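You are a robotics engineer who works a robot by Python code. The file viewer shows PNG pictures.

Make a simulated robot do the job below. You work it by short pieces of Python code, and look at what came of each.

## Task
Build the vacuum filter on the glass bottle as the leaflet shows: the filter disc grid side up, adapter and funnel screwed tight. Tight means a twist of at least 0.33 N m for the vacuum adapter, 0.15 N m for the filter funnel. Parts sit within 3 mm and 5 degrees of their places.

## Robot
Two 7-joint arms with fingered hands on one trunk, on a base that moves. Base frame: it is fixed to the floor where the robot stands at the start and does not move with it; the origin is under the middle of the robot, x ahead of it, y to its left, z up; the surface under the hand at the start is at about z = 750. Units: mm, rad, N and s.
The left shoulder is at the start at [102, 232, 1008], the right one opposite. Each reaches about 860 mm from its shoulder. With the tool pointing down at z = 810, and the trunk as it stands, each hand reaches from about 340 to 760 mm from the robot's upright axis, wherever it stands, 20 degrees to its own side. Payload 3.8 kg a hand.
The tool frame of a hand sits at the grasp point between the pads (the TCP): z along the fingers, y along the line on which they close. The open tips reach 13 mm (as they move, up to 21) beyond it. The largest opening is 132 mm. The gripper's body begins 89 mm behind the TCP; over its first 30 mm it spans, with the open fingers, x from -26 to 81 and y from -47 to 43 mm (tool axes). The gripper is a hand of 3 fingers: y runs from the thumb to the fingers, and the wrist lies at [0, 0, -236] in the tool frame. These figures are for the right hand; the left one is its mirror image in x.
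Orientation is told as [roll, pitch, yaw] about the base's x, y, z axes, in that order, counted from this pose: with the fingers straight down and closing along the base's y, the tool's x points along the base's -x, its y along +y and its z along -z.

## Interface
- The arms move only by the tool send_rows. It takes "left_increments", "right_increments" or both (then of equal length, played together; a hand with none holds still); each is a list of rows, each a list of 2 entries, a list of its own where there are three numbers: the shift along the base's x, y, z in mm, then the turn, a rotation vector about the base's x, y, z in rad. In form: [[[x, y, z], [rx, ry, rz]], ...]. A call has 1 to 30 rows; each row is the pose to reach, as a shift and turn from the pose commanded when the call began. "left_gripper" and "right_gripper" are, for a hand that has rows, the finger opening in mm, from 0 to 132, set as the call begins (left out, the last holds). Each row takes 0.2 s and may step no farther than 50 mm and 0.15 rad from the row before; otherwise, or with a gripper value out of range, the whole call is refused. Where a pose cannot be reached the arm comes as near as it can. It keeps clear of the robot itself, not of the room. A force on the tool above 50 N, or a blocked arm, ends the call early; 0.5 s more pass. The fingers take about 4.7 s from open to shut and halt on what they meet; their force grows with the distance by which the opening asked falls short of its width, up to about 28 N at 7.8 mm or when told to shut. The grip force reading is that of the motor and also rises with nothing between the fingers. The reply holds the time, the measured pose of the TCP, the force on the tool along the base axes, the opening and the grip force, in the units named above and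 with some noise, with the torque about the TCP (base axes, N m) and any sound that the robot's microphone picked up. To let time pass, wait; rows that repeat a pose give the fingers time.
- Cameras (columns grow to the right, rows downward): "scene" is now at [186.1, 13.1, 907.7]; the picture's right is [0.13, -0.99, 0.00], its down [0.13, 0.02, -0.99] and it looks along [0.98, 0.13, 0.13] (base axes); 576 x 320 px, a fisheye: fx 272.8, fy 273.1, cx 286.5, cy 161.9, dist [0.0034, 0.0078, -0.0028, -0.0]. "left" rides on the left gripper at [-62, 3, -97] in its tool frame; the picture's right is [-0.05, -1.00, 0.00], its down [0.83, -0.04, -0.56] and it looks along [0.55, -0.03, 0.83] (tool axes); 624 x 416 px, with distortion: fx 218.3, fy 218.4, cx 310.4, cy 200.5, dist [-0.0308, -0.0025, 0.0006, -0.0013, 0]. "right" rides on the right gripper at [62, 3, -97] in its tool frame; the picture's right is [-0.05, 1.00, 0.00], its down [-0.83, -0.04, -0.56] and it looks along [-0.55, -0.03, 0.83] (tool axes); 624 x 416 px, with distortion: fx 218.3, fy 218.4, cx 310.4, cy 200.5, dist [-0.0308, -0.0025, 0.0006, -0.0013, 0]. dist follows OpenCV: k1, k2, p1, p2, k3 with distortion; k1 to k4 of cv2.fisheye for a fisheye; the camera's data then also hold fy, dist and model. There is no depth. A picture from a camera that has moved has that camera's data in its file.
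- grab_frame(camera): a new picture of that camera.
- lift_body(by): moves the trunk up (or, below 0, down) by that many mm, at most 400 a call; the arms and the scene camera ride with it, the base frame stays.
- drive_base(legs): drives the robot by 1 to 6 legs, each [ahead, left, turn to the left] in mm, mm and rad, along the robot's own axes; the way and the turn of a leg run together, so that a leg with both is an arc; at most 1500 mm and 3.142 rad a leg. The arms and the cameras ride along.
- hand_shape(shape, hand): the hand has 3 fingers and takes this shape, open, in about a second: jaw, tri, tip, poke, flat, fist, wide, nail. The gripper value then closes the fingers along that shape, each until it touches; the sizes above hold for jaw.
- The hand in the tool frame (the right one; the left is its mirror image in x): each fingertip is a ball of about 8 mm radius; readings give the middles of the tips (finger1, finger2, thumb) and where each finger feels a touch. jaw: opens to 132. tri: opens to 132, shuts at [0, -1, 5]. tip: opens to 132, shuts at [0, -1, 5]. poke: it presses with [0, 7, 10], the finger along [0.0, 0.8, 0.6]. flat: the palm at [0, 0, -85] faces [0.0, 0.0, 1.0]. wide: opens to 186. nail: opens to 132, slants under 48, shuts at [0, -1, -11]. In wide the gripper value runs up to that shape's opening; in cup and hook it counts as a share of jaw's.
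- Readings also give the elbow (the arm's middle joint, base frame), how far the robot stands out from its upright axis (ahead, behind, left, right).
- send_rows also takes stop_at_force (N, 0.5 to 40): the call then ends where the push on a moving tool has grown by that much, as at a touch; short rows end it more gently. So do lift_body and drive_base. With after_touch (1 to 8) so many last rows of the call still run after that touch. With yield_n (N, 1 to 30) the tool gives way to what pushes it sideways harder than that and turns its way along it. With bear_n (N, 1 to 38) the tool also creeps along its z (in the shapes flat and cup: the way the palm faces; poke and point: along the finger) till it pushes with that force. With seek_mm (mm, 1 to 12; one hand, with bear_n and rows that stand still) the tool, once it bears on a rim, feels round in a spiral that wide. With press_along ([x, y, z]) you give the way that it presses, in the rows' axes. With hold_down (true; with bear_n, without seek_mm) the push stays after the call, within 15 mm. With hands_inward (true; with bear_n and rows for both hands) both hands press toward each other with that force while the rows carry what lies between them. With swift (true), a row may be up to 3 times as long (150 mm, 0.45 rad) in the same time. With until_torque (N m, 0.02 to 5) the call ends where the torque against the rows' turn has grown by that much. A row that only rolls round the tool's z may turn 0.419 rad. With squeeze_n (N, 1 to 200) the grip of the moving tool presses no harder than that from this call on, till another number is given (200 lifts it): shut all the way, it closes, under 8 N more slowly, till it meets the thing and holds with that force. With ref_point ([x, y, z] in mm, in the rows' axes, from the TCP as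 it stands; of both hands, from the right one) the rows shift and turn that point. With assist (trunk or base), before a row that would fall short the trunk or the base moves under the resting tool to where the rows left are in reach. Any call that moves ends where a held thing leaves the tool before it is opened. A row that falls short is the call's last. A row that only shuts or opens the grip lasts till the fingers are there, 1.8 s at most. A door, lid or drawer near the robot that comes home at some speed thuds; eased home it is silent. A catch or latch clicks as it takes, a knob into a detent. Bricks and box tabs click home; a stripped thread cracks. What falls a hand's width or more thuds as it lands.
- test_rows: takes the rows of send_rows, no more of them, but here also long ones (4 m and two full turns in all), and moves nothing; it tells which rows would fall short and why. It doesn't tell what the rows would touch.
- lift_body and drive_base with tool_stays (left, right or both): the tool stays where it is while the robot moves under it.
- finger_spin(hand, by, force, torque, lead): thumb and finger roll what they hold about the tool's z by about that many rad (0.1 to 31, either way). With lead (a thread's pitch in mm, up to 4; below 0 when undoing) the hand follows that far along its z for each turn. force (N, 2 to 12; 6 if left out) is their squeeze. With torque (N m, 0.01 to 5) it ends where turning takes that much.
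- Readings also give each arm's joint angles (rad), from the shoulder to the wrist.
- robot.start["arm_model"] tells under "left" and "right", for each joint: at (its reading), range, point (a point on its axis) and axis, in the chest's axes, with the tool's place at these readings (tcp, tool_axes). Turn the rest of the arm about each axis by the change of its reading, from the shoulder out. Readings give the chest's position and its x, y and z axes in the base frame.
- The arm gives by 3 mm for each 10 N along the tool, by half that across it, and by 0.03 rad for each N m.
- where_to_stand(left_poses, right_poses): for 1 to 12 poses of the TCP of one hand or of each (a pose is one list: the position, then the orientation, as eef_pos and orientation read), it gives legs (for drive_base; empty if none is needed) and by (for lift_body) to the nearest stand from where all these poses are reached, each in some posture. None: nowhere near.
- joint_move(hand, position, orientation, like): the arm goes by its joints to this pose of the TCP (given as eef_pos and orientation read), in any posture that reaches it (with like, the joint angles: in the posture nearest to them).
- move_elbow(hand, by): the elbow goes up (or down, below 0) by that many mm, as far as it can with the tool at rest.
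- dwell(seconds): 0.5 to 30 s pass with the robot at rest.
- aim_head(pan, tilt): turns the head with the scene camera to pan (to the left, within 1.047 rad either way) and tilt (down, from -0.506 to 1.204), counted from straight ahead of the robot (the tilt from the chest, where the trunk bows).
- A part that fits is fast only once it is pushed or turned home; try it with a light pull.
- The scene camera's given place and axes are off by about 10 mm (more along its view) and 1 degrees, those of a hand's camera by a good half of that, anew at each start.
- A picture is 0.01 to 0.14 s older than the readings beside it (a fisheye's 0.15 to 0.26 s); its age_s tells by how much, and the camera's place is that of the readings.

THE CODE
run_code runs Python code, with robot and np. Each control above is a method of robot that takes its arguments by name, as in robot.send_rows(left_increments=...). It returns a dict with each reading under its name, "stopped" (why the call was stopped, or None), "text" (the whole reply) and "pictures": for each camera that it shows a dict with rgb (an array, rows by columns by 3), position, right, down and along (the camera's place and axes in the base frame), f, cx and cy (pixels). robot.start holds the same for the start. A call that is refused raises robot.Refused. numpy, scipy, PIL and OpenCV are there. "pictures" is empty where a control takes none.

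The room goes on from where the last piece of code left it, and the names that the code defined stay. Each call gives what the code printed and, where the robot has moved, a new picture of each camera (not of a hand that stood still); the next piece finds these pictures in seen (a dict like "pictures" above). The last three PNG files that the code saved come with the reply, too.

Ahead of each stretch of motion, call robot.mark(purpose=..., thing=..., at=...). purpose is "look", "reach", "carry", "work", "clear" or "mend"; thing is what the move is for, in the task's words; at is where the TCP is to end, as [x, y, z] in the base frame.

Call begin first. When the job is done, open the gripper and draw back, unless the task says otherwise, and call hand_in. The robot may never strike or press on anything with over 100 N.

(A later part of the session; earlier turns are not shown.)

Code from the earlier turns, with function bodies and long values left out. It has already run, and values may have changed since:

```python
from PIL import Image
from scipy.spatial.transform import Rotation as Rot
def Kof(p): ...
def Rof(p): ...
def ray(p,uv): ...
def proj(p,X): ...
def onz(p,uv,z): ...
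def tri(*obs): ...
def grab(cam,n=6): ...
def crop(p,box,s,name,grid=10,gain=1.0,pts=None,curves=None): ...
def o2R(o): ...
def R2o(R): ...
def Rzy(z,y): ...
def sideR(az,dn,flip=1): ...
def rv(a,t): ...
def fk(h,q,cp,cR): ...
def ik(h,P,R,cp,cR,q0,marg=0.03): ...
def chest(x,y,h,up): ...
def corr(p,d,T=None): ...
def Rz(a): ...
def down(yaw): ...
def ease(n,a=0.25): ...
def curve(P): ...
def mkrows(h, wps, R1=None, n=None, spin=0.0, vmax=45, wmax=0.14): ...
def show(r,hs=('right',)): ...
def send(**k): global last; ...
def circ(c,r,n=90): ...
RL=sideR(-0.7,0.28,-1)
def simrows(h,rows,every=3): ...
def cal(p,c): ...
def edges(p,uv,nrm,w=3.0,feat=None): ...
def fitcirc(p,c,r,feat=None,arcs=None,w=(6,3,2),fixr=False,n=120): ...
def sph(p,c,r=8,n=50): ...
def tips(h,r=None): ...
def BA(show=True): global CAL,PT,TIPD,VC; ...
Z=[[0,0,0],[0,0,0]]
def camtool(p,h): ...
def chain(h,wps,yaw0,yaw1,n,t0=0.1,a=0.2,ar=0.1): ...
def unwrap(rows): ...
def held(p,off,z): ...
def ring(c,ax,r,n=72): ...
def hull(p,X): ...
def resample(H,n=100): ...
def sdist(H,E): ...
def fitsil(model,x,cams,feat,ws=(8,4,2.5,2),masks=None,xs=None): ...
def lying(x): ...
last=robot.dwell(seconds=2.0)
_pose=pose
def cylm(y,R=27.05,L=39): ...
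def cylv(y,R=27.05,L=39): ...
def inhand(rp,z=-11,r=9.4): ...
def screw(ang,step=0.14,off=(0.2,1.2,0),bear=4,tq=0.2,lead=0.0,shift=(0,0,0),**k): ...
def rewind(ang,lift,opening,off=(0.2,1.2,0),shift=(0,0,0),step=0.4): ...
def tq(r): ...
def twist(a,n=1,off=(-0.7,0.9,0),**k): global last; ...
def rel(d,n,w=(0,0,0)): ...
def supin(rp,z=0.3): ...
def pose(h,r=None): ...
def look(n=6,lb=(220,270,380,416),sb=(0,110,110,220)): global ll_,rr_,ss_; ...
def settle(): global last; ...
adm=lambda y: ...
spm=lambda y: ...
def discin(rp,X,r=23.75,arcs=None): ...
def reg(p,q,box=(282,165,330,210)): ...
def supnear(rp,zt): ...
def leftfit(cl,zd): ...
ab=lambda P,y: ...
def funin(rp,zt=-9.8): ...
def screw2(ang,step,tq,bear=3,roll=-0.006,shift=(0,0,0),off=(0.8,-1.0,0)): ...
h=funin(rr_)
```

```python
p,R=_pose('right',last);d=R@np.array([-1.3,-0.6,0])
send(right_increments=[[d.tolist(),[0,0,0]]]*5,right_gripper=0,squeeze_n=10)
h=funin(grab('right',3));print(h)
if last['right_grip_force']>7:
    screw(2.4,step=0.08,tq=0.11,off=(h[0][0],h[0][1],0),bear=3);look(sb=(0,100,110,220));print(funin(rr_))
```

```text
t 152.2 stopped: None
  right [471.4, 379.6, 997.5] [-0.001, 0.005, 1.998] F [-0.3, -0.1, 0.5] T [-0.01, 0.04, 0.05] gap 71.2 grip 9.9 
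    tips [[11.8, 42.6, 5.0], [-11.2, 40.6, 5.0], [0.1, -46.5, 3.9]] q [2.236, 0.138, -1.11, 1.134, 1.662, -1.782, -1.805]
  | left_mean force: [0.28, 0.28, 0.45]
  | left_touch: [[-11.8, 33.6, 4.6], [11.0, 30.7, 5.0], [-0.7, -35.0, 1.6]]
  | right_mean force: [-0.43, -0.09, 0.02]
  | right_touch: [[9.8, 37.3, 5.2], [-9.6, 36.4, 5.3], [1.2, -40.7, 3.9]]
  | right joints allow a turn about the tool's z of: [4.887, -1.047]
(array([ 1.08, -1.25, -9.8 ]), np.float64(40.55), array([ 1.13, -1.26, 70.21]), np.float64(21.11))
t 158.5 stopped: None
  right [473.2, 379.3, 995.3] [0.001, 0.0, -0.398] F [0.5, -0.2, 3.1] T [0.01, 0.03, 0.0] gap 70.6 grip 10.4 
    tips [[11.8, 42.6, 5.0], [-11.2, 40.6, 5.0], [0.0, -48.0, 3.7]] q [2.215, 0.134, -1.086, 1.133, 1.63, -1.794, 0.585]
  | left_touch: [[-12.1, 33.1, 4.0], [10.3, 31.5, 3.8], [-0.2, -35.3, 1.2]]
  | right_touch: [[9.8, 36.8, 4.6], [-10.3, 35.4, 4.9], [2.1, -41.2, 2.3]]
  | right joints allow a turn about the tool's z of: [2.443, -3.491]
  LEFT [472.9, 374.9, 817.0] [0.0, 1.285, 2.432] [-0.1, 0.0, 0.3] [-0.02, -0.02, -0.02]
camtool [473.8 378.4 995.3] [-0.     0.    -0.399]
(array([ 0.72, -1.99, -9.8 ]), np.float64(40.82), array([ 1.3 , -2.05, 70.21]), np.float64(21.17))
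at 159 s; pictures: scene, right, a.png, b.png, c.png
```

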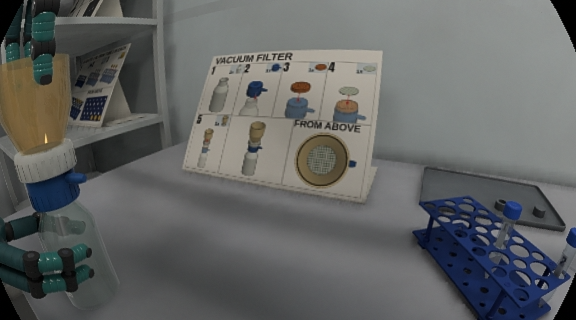

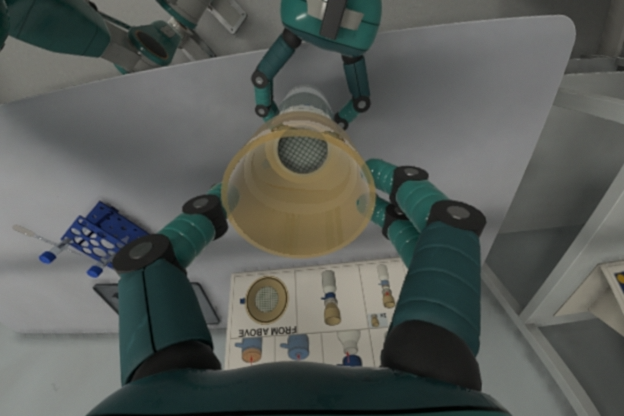

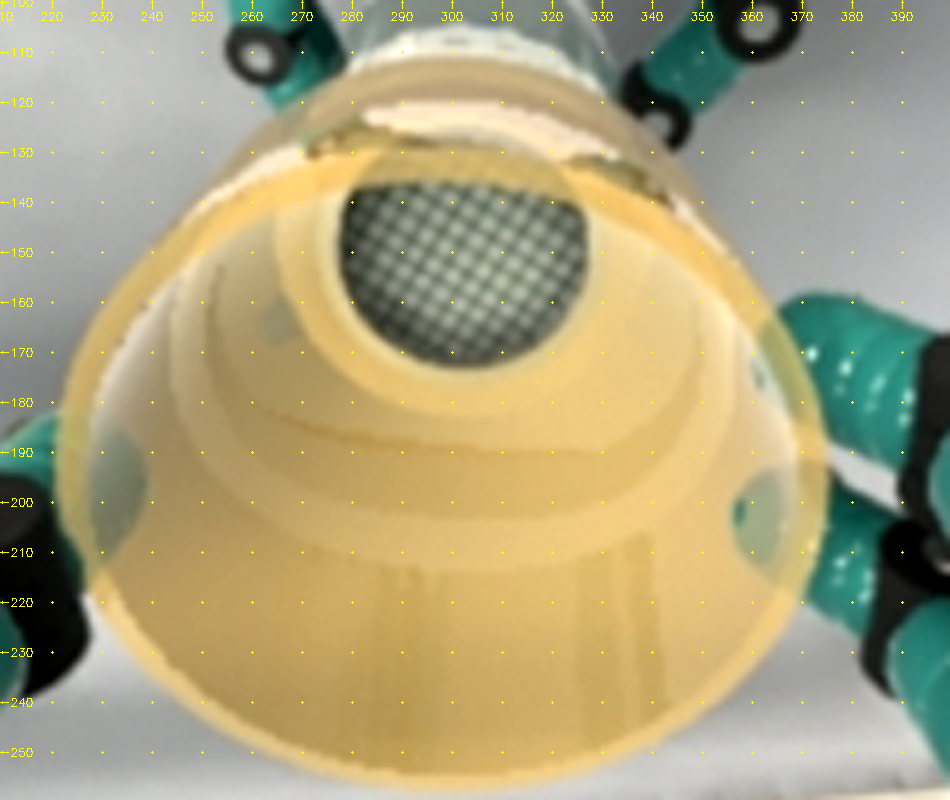

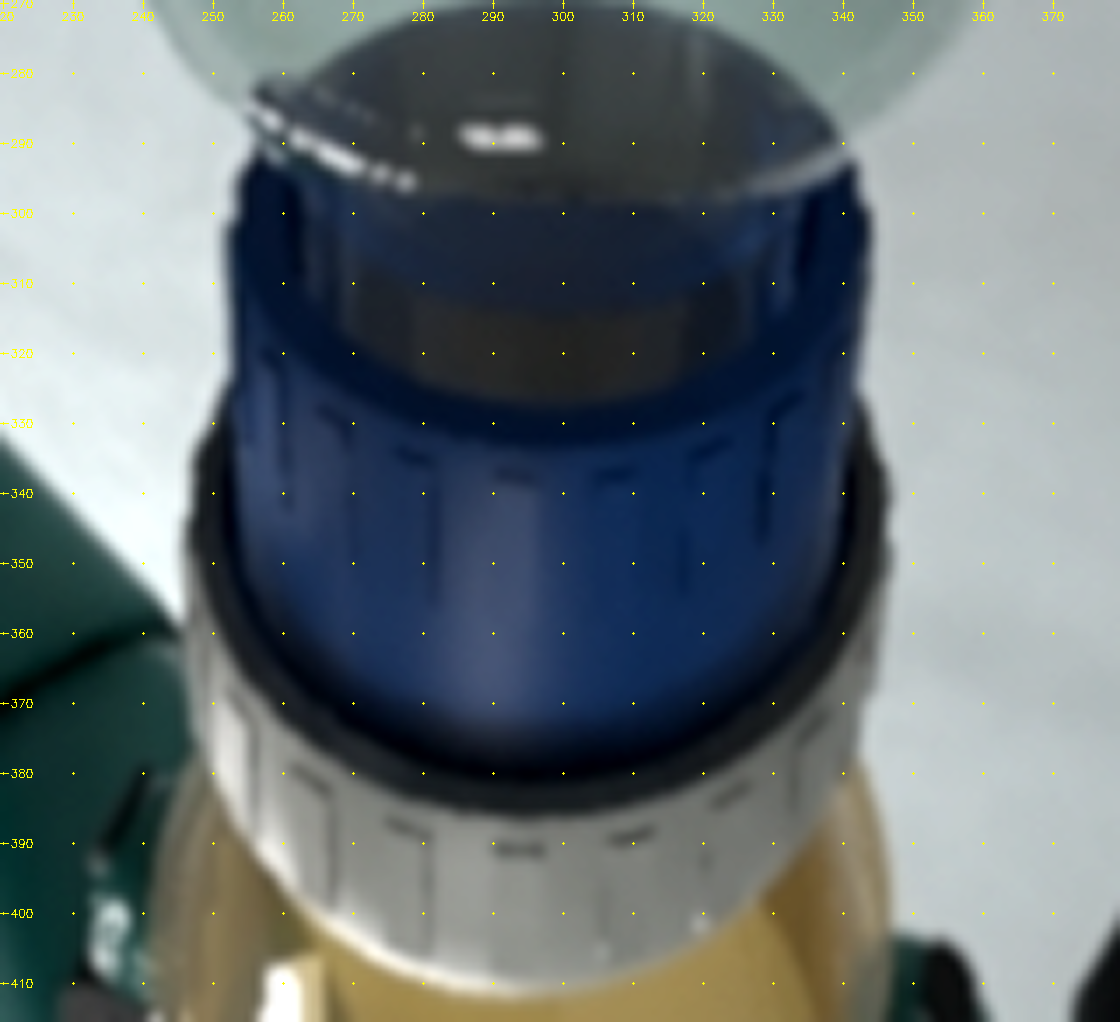

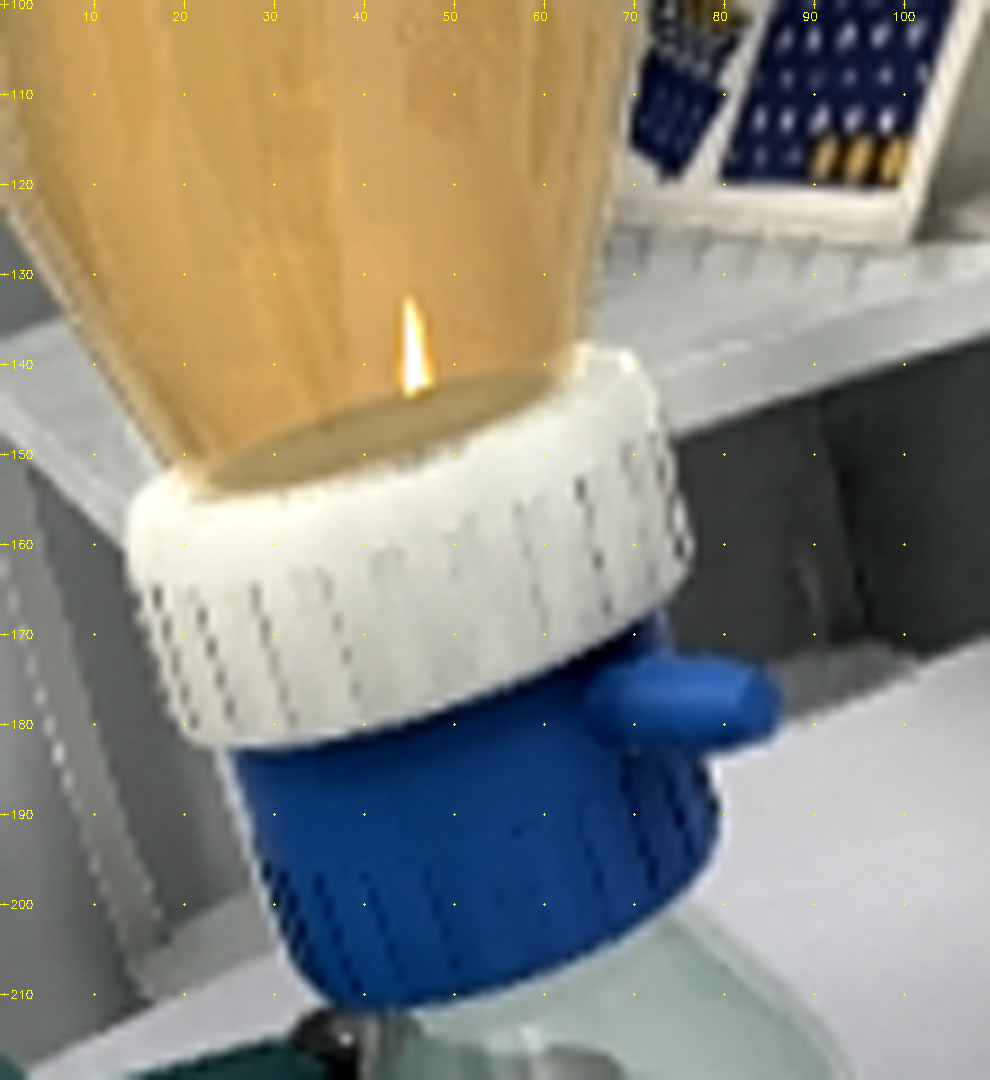

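```python
screw(2.1,step=0.07,tq=0.11,off=(0.8,-2.0,0),bear=3);look(sb=(0,100,110,220));print(funin(rr_))
```

```text
t 163.8 stopped: stopped in row 25 (right hand): the torque grew by the amount asked; the commanded pose is now the measured one
  right [472.7, 376.6, 996.0] [-0.002, 0.005, -1.997] F [-0.7, 0.5, 1.0] T [-0.03, -0.01, -0.14] gap 70.5 grip 10.6 
    tips [[12.3, 40.9, 4.6], [-11.7, 40.0, 4.5], [0.0, -48.0, 3.7]] q [2.19, 0.14, -1.058, 1.164, 1.602, -1.812, 2.199]
  | left_touch: [[-11.6, 33.5, 2.9], [11.1, 31.0, 3.8], [0.1, -34.8, 0.1]]
  | right_touch: [[9.7, 35.5, 5.0], [-9.5, 35.3, 4.8], [2.7, -42.6, 2.9]]
  | right joints allow a turn about the tool's z of: [0.873, -5.061]
  | stopped in row 25 (right hand): the torque grew by the amount asked; the commanded pose is now the measured one
  LEFT [473.1, 374.7, 817.0] [0.009, 1.285, 2.437] [0.5, 0.0, -1.3] [-0.03, 0.05, 0.06]
camtool [471.3 376.6 997. ] [-0.002  0.003 -1.995]
(array([ 0.63, -2.26, -9.79]), np.float64(40.86), array([ 1.03, -2.2 , 70.22]), np.float64(21.23))
at 164 s; pictures: scene, right, a.png, b.png, c.png
```

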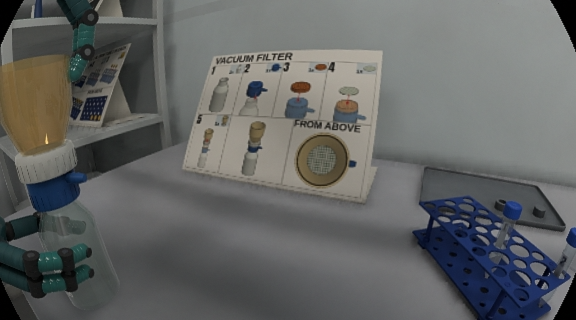

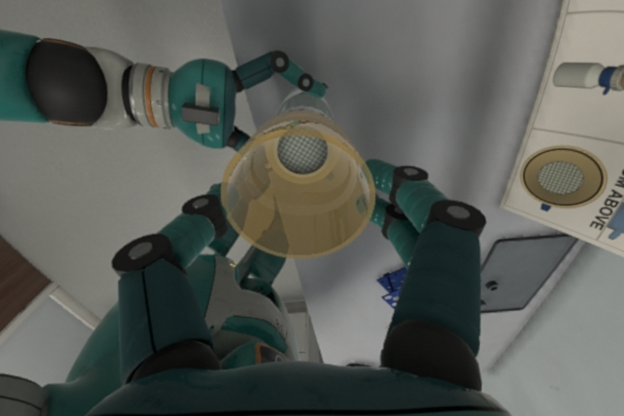

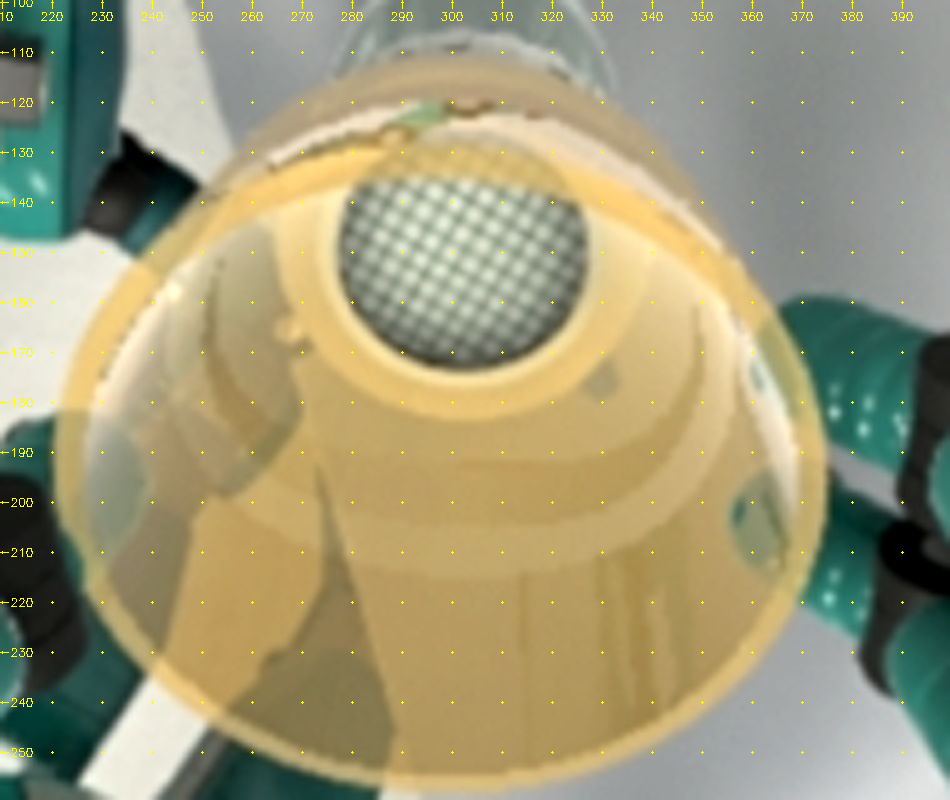

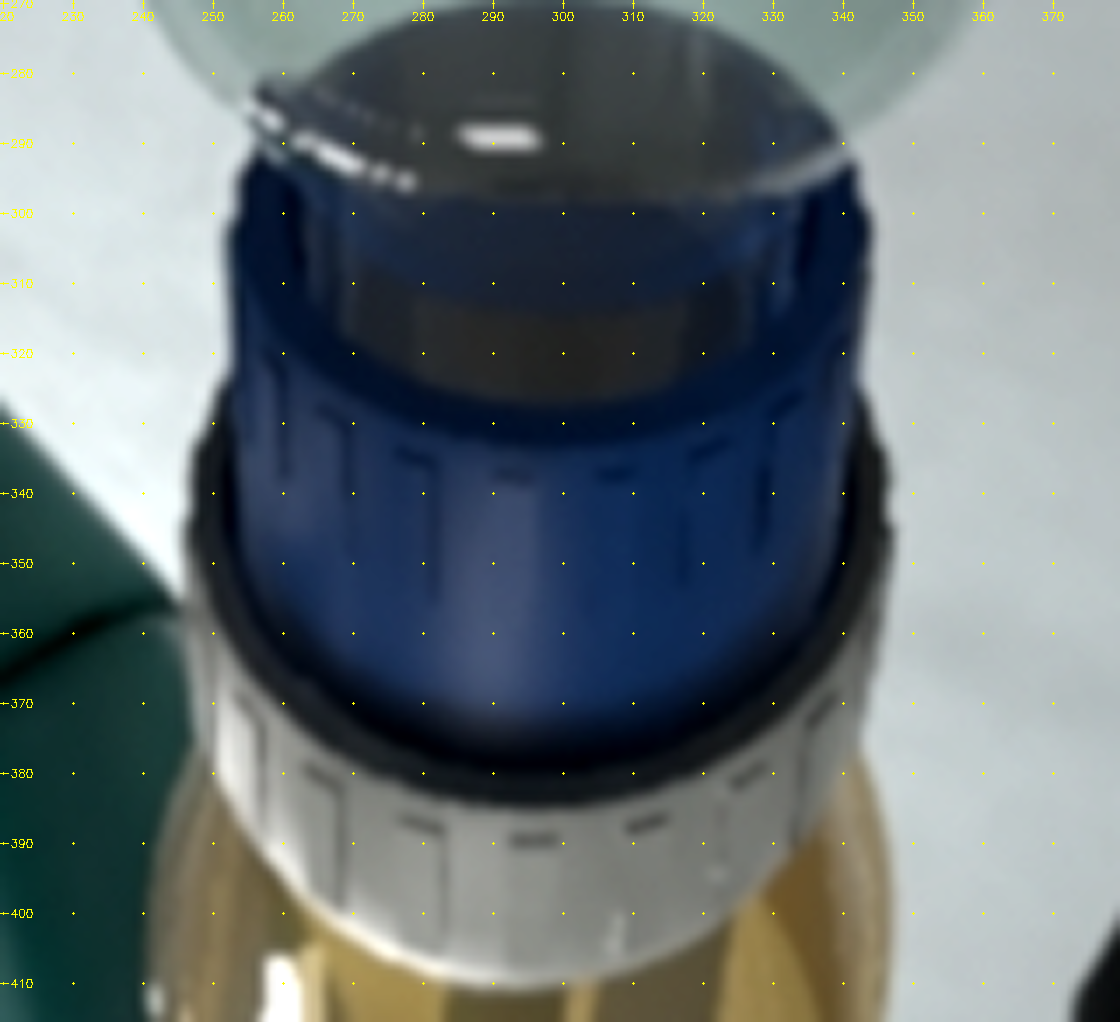

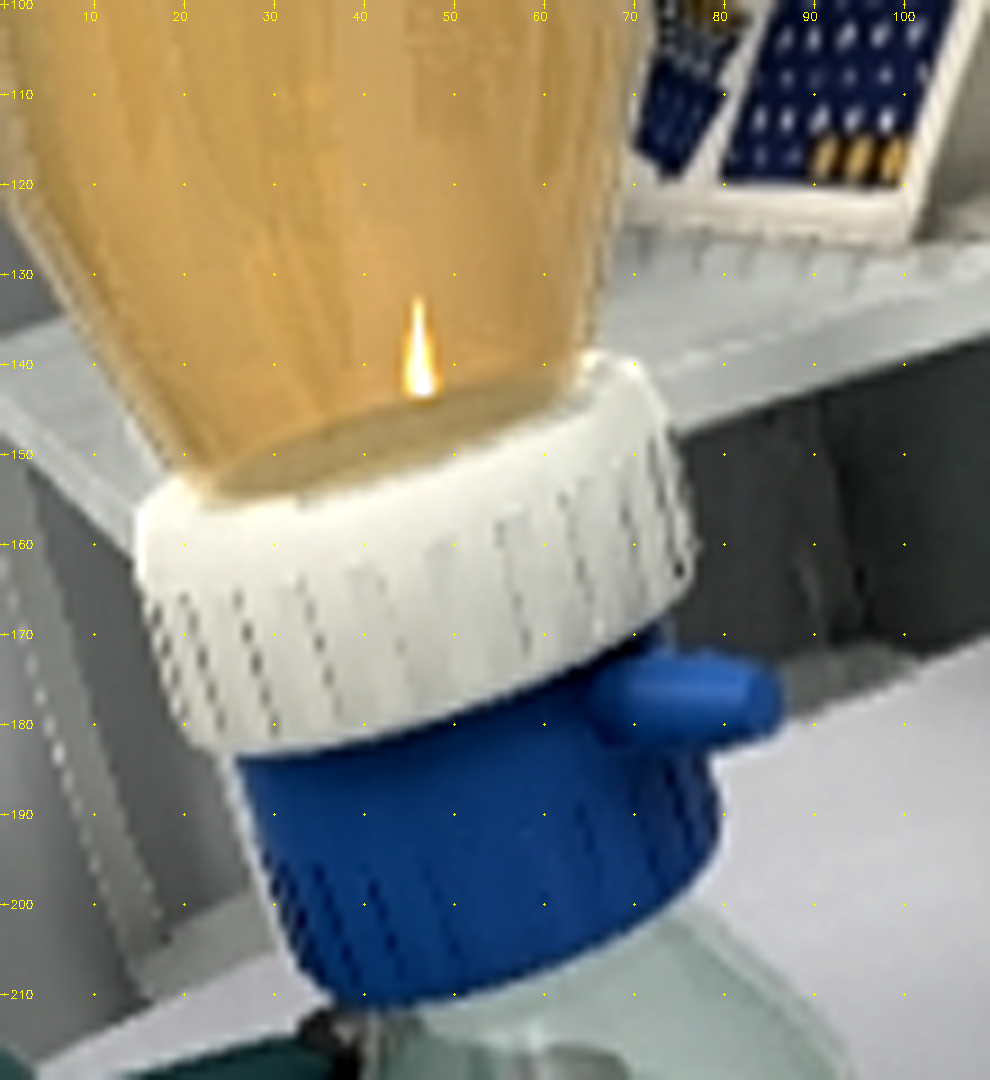

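```python
robot.mark(purpose="work",thing="filter funnel: tighten",at=list(last['right_eef_pos']))
ts=[twist(0.08,2,off=(0.7,-2.2,0))]
for i in range(7):
    if ts[-1]>=0.25 or (len(ts)>1 and np.mean(ts[-2:])>=0.21): break
    ts.append(twist(0.05 if ts[-1]<0.17 else 0.035,off=(0.7,-2.2,0)))
print(ts);look(sb=(0,100,110,220))
```

```text
164.6 yaw -2.059 tq (0.27, 0.31) F [-1.2, 0.1, -0.6] grip 10.3 70.6 None []
[np.float64(0.29000000000000004)]
camtool [471.9 374.4 995.4] [-0.001  0.004 -2.059]
at 165 s; pictures: scene, right, a.png, b.png, c.png
```

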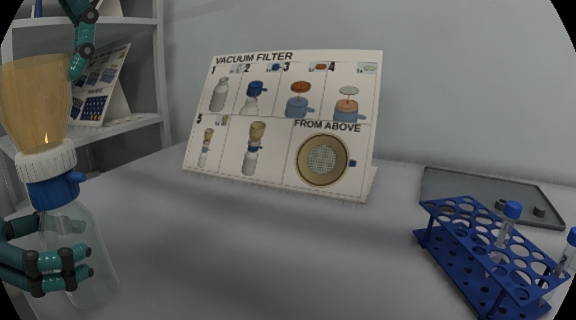

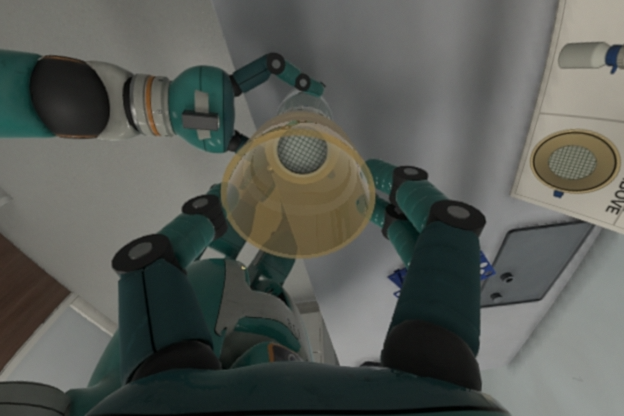

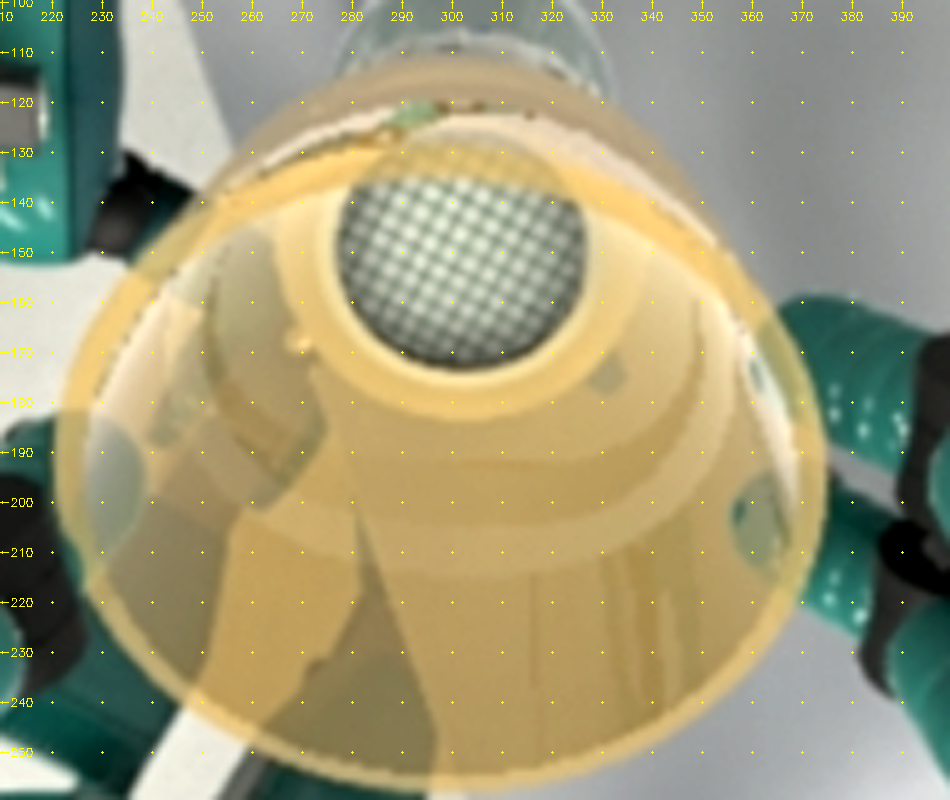

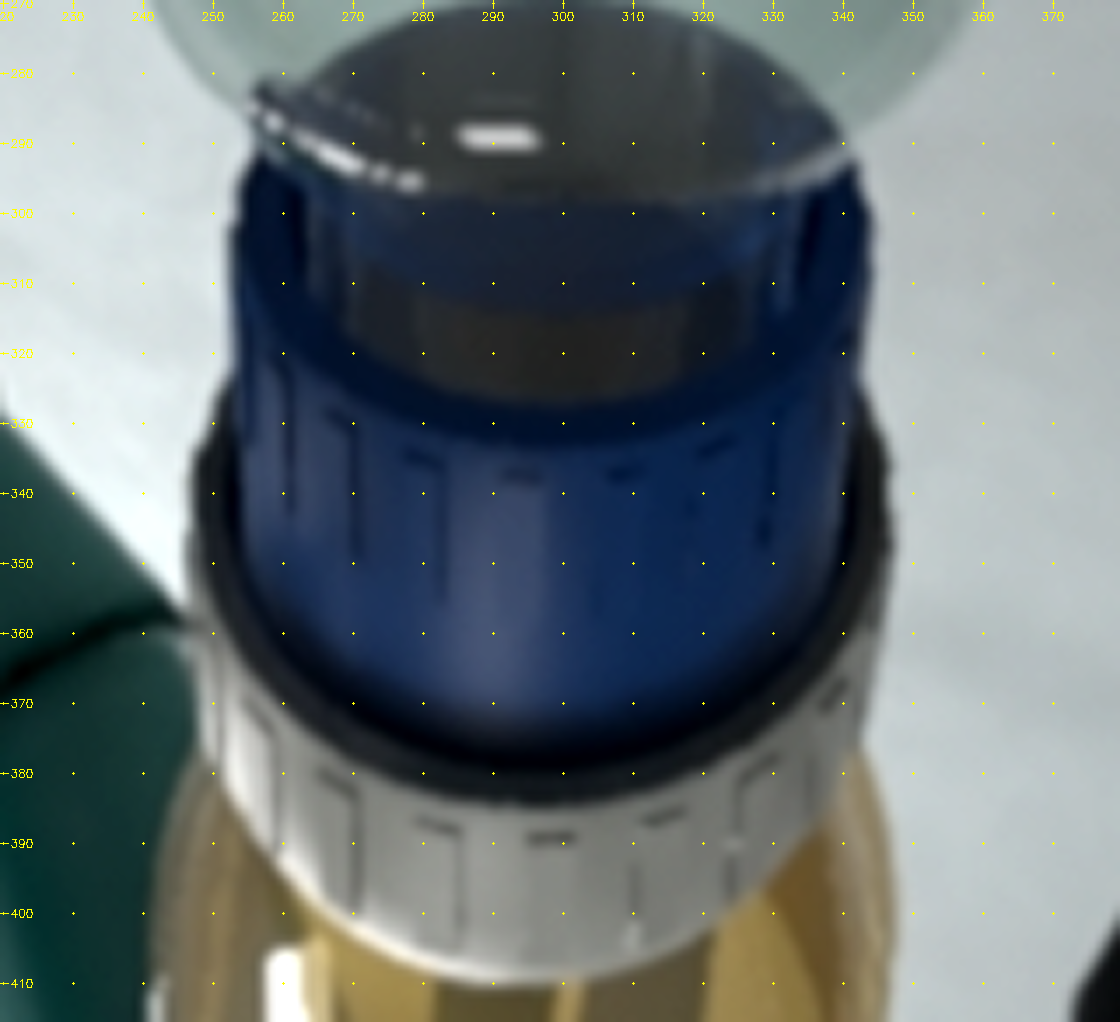

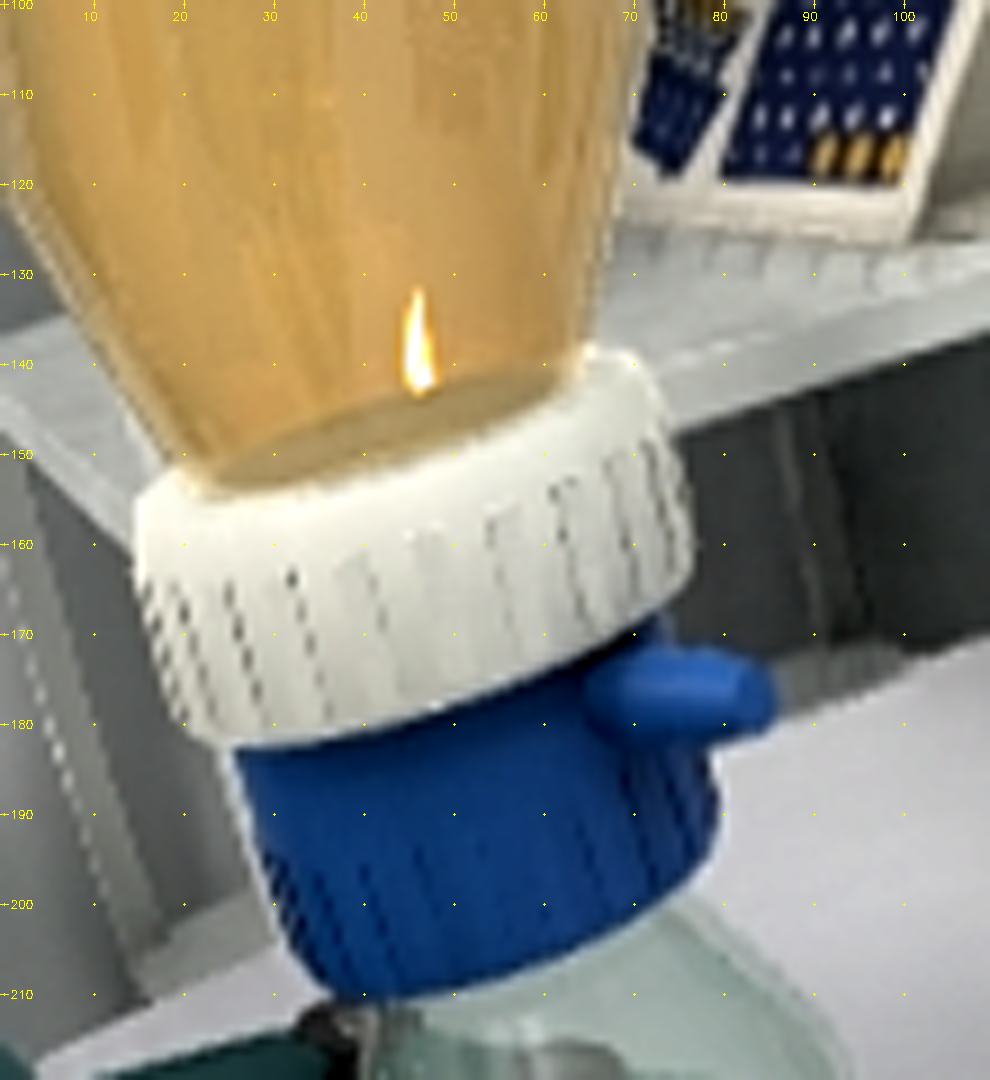

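```python
last=robot.dwell(seconds=0.6);print(tq(last),[l for l in last['text'].split('\n') if 'heard' in l or 'mean' in l]);show(last,('left','right'))
```

```text
(0.3, 0.28) ['left_mean force: [0.53, 1.31, -0.04]', 'right_mean force: [-0.73, -0.19, 0.05]']
t 165.2 stopped: None
  left [473.0, 374.7, 817.1] [0.011, 1.286, 2.431] F [-0.1, 0.8, 0.4] T [0.0, 0.05, -0.28] gap 59.3 grip 28.1 
    tips [[-12.7, 36.7, 5.3], [12.8, 36.3, 5.0], [0.5, -39.8, 3.6]] q [1.604, 1.604, -2.122, 2.213, 1.354, 0.621, -1.836]
  right [473.0, 376.4, 996.2] [-0.001, 0.005, -2.059] F [-1.2, -1.9, -0.4] T [0.02, 0.04, 0.3] gap 70.6 grip 9.7 
    tips [[12.3, 40.9, 4.6], [-11.7, 40.0, 4.5], [0.0, -48.0, 3.7]] q [2.231, 0.161, -1.115, 1.166, 1.665, -1.77, 2.26]
  | left_mean force: [0.53, 1.31, -0.04]
  | left_touch: [[-12.4, 33.0, 3.8], [11.0, 31.6, 3.9], [0.1, -35.2, 0.7]]
  | right_mean force: [-0.73, -0.19, 0.05]
  | right_touch: [[9.8, 35.7, 3.9], [-10.2, 34.8, 4.3], [2.4, -41.8, 4.2]]
at 165 s; pictures: scene
```

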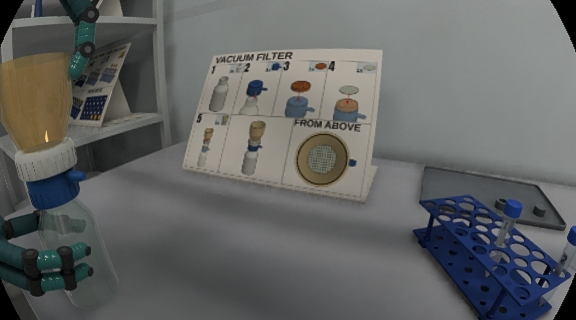

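```python
robot.mark(purpose="clear",thing="assembled vacuum filter",at=[513,256,1086])
send(right_increments=[Z],right_gripper=100)
send(right_increments=rel([0,0,55],8),left_increments=[Z]*8,left_gripper=102)
rtop=grab('right');crop(rtop,(220,70,390,230),5,'a.png',gain='auto')
if last['left_finger_gap']>92 and 'left_touch' not in last:
    send(right_increments=rel([40,-120,35],8),left_increments=rel(-115*RL[:,2]+[0,0,10],8))
sf=grab('scene');lf=grab('left')
crop(sf,(0,30,150,320),4,'c.png',gain='auto',grid=0)
im=np.rot90(lf['rgb'][30:380,200:420],2);Image.fromarray(np.clip(im*1.3,0,255).astype(np.uint8)).resize((660,1050),Image.BICUBIC).save('b.png')
```

```text
t 166.6 stopped: None
  right [472.7, 376.3, 994.7] [-0.002, 0.005, -2.069] F [-0.7, -0.3, -0.6] T [0.0, -0.02, 0.02] gap 98.9 grip 0.1 
    tips [[11.4, 58.1, 4.4], [-12.6, 57.4, 5.1], [-0.5, -58.9, 4.7]] q [2.231, 0.161, -1.115, 1.164, 1.665, -1.77, 2.269]
  | left_mean force: [0.27, 0.09, 0.13]
  | left_touch: [[-11.4, 33.0, 4.6], [10.4, 30.9, 3.7], [0.0, -34.7, 1.0]]
  | right_mean force: [-0.63, -0.07, 0.19]
  | right joints allow a turn about the tool's z of: [0.698, -5.236]
t 168.8 stopped: None
  left [473.0, 374.9, 816.9] [0.006, 1.286, 2.432] F [-0.5, -0.3, 0.0] T [0.01, 0.03, -0.01] gap 100.6 grip 0.1 
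    tips [[-11.8, 58.8, 5.0], [11.9, 58.7, 4.5], [0.6, -60.0, 4.1]] q [1.597, 1.6, -2.122, 2.215, 1.374, 0.627, -1.857]
  right [474.3, 376.3, 1050.5] [-0.002, 0.005, -2.069] F [0.1, 0.5, 0.9] T [0.0, 0.0, 0.0] gap 98.8 grip 0.0 
    tips [[11.4, 58.1, 4.4], [-12.6, 57.4, 5.1], [-0.5, -58.9, 4.7]] q [2.363, 0.175, -1.134, 1.063, 1.784, -1.803, 2.215]
  | left joints allow a turn about the tool's z of: [1.047, -4.887]
  | right joints allow a turn about the tool's z of: [1.222, -5.236]
t 170.9 stopped: None
  left [390.4, 445.1, 859.5] [0.006, 1.287, 2.434] F [-0.2, 0.1, 0.0] T [0.0, 0.02, -0.02] gap 100.6 grip 0.2 
    tips [[-11.6, 59.1, 5.7], [11.9, 58.7, 4.5], [0.6, -60.0, 4.1]] q [1.513, 1.993, -2.117, 2.25, 0.782, 0.709, -1.381]
  right [511.9, 256.0, 1084.3] [-0.002, 0.005, -2.069] F [0.4, 0.4, 0.3] T [-0.01, -0.02, 0.01] gap 98.8 grip 0.0 
    tips [[11.4, 58.1, 4.4], [-12.6, 57.4, 5.1], [-0.5, -58.9, 4.7]] q [2.344, 0.585, -1.176, 1.48, 1.948, -1.794, 2.25]
  | left joints allow a turn about the tool's z of: [1.571, -4.363]
  | right joints allow a turn about the tool's z of: [1.222, -5.236]
at 171 s; pictures: scene, right, left, a.png, c.png, b.png
```

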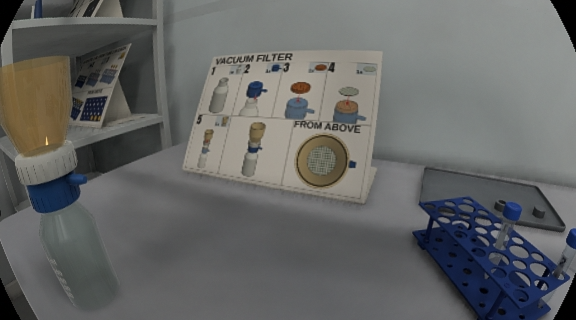

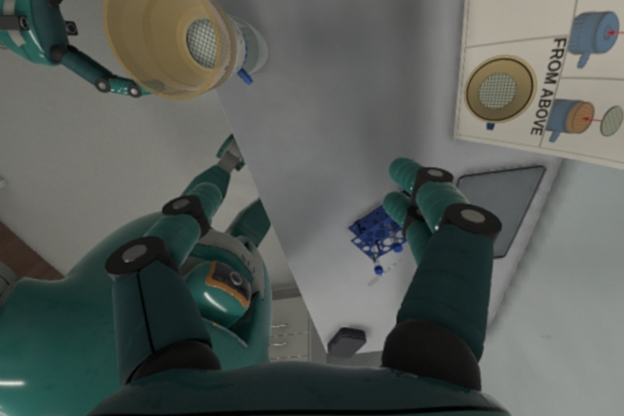

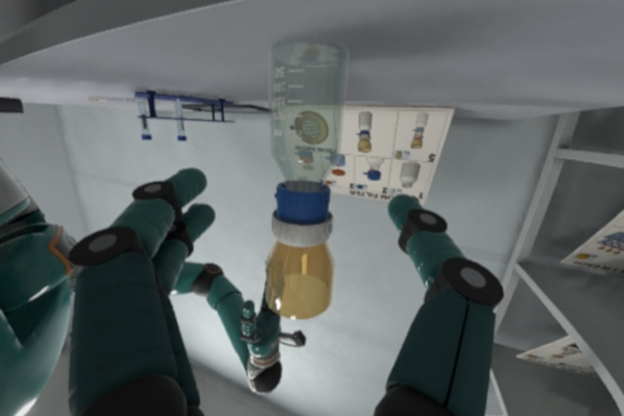

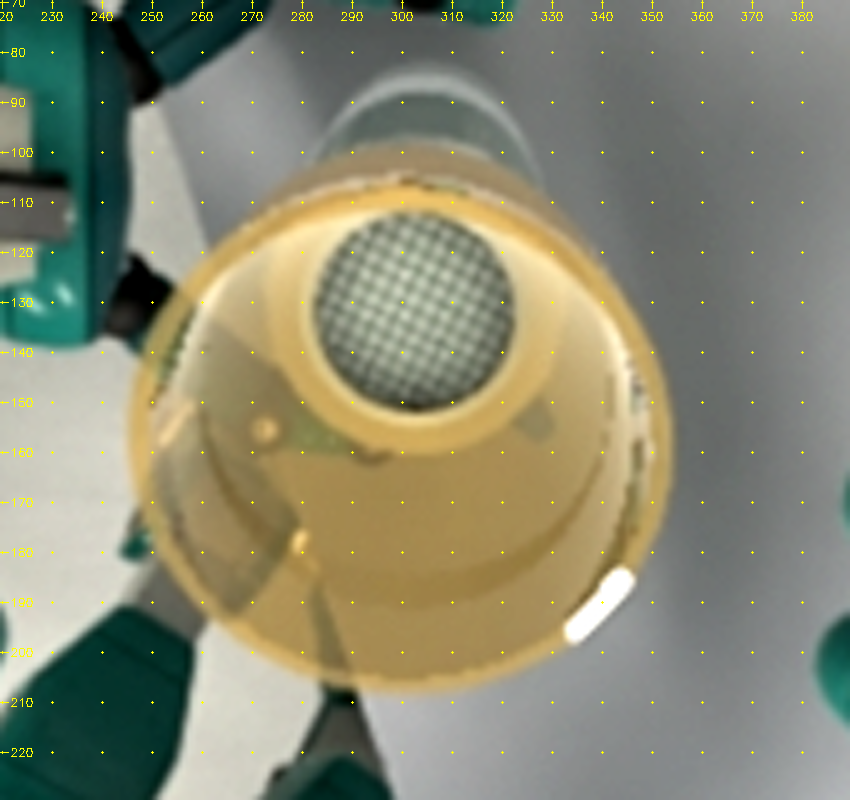

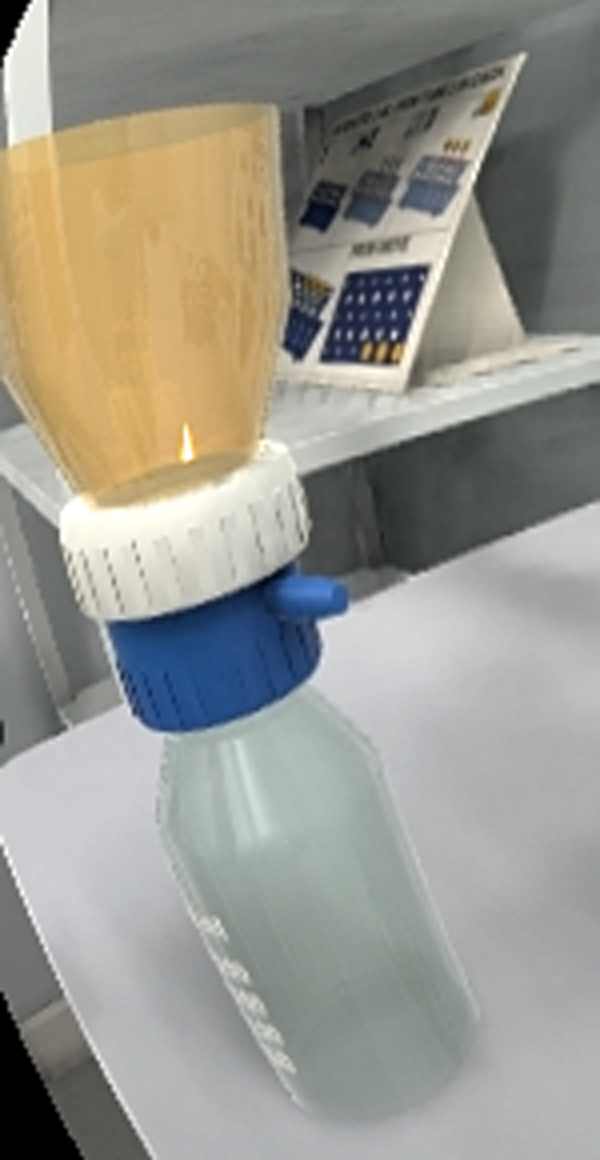

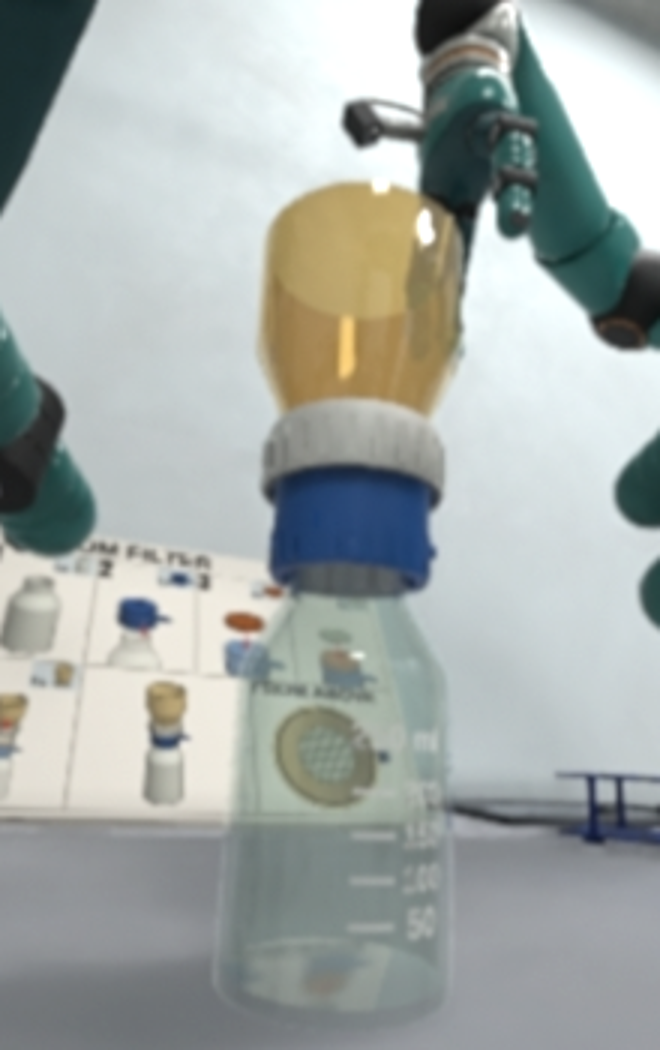

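Request:
hand_in()

```text
Handed in.
```

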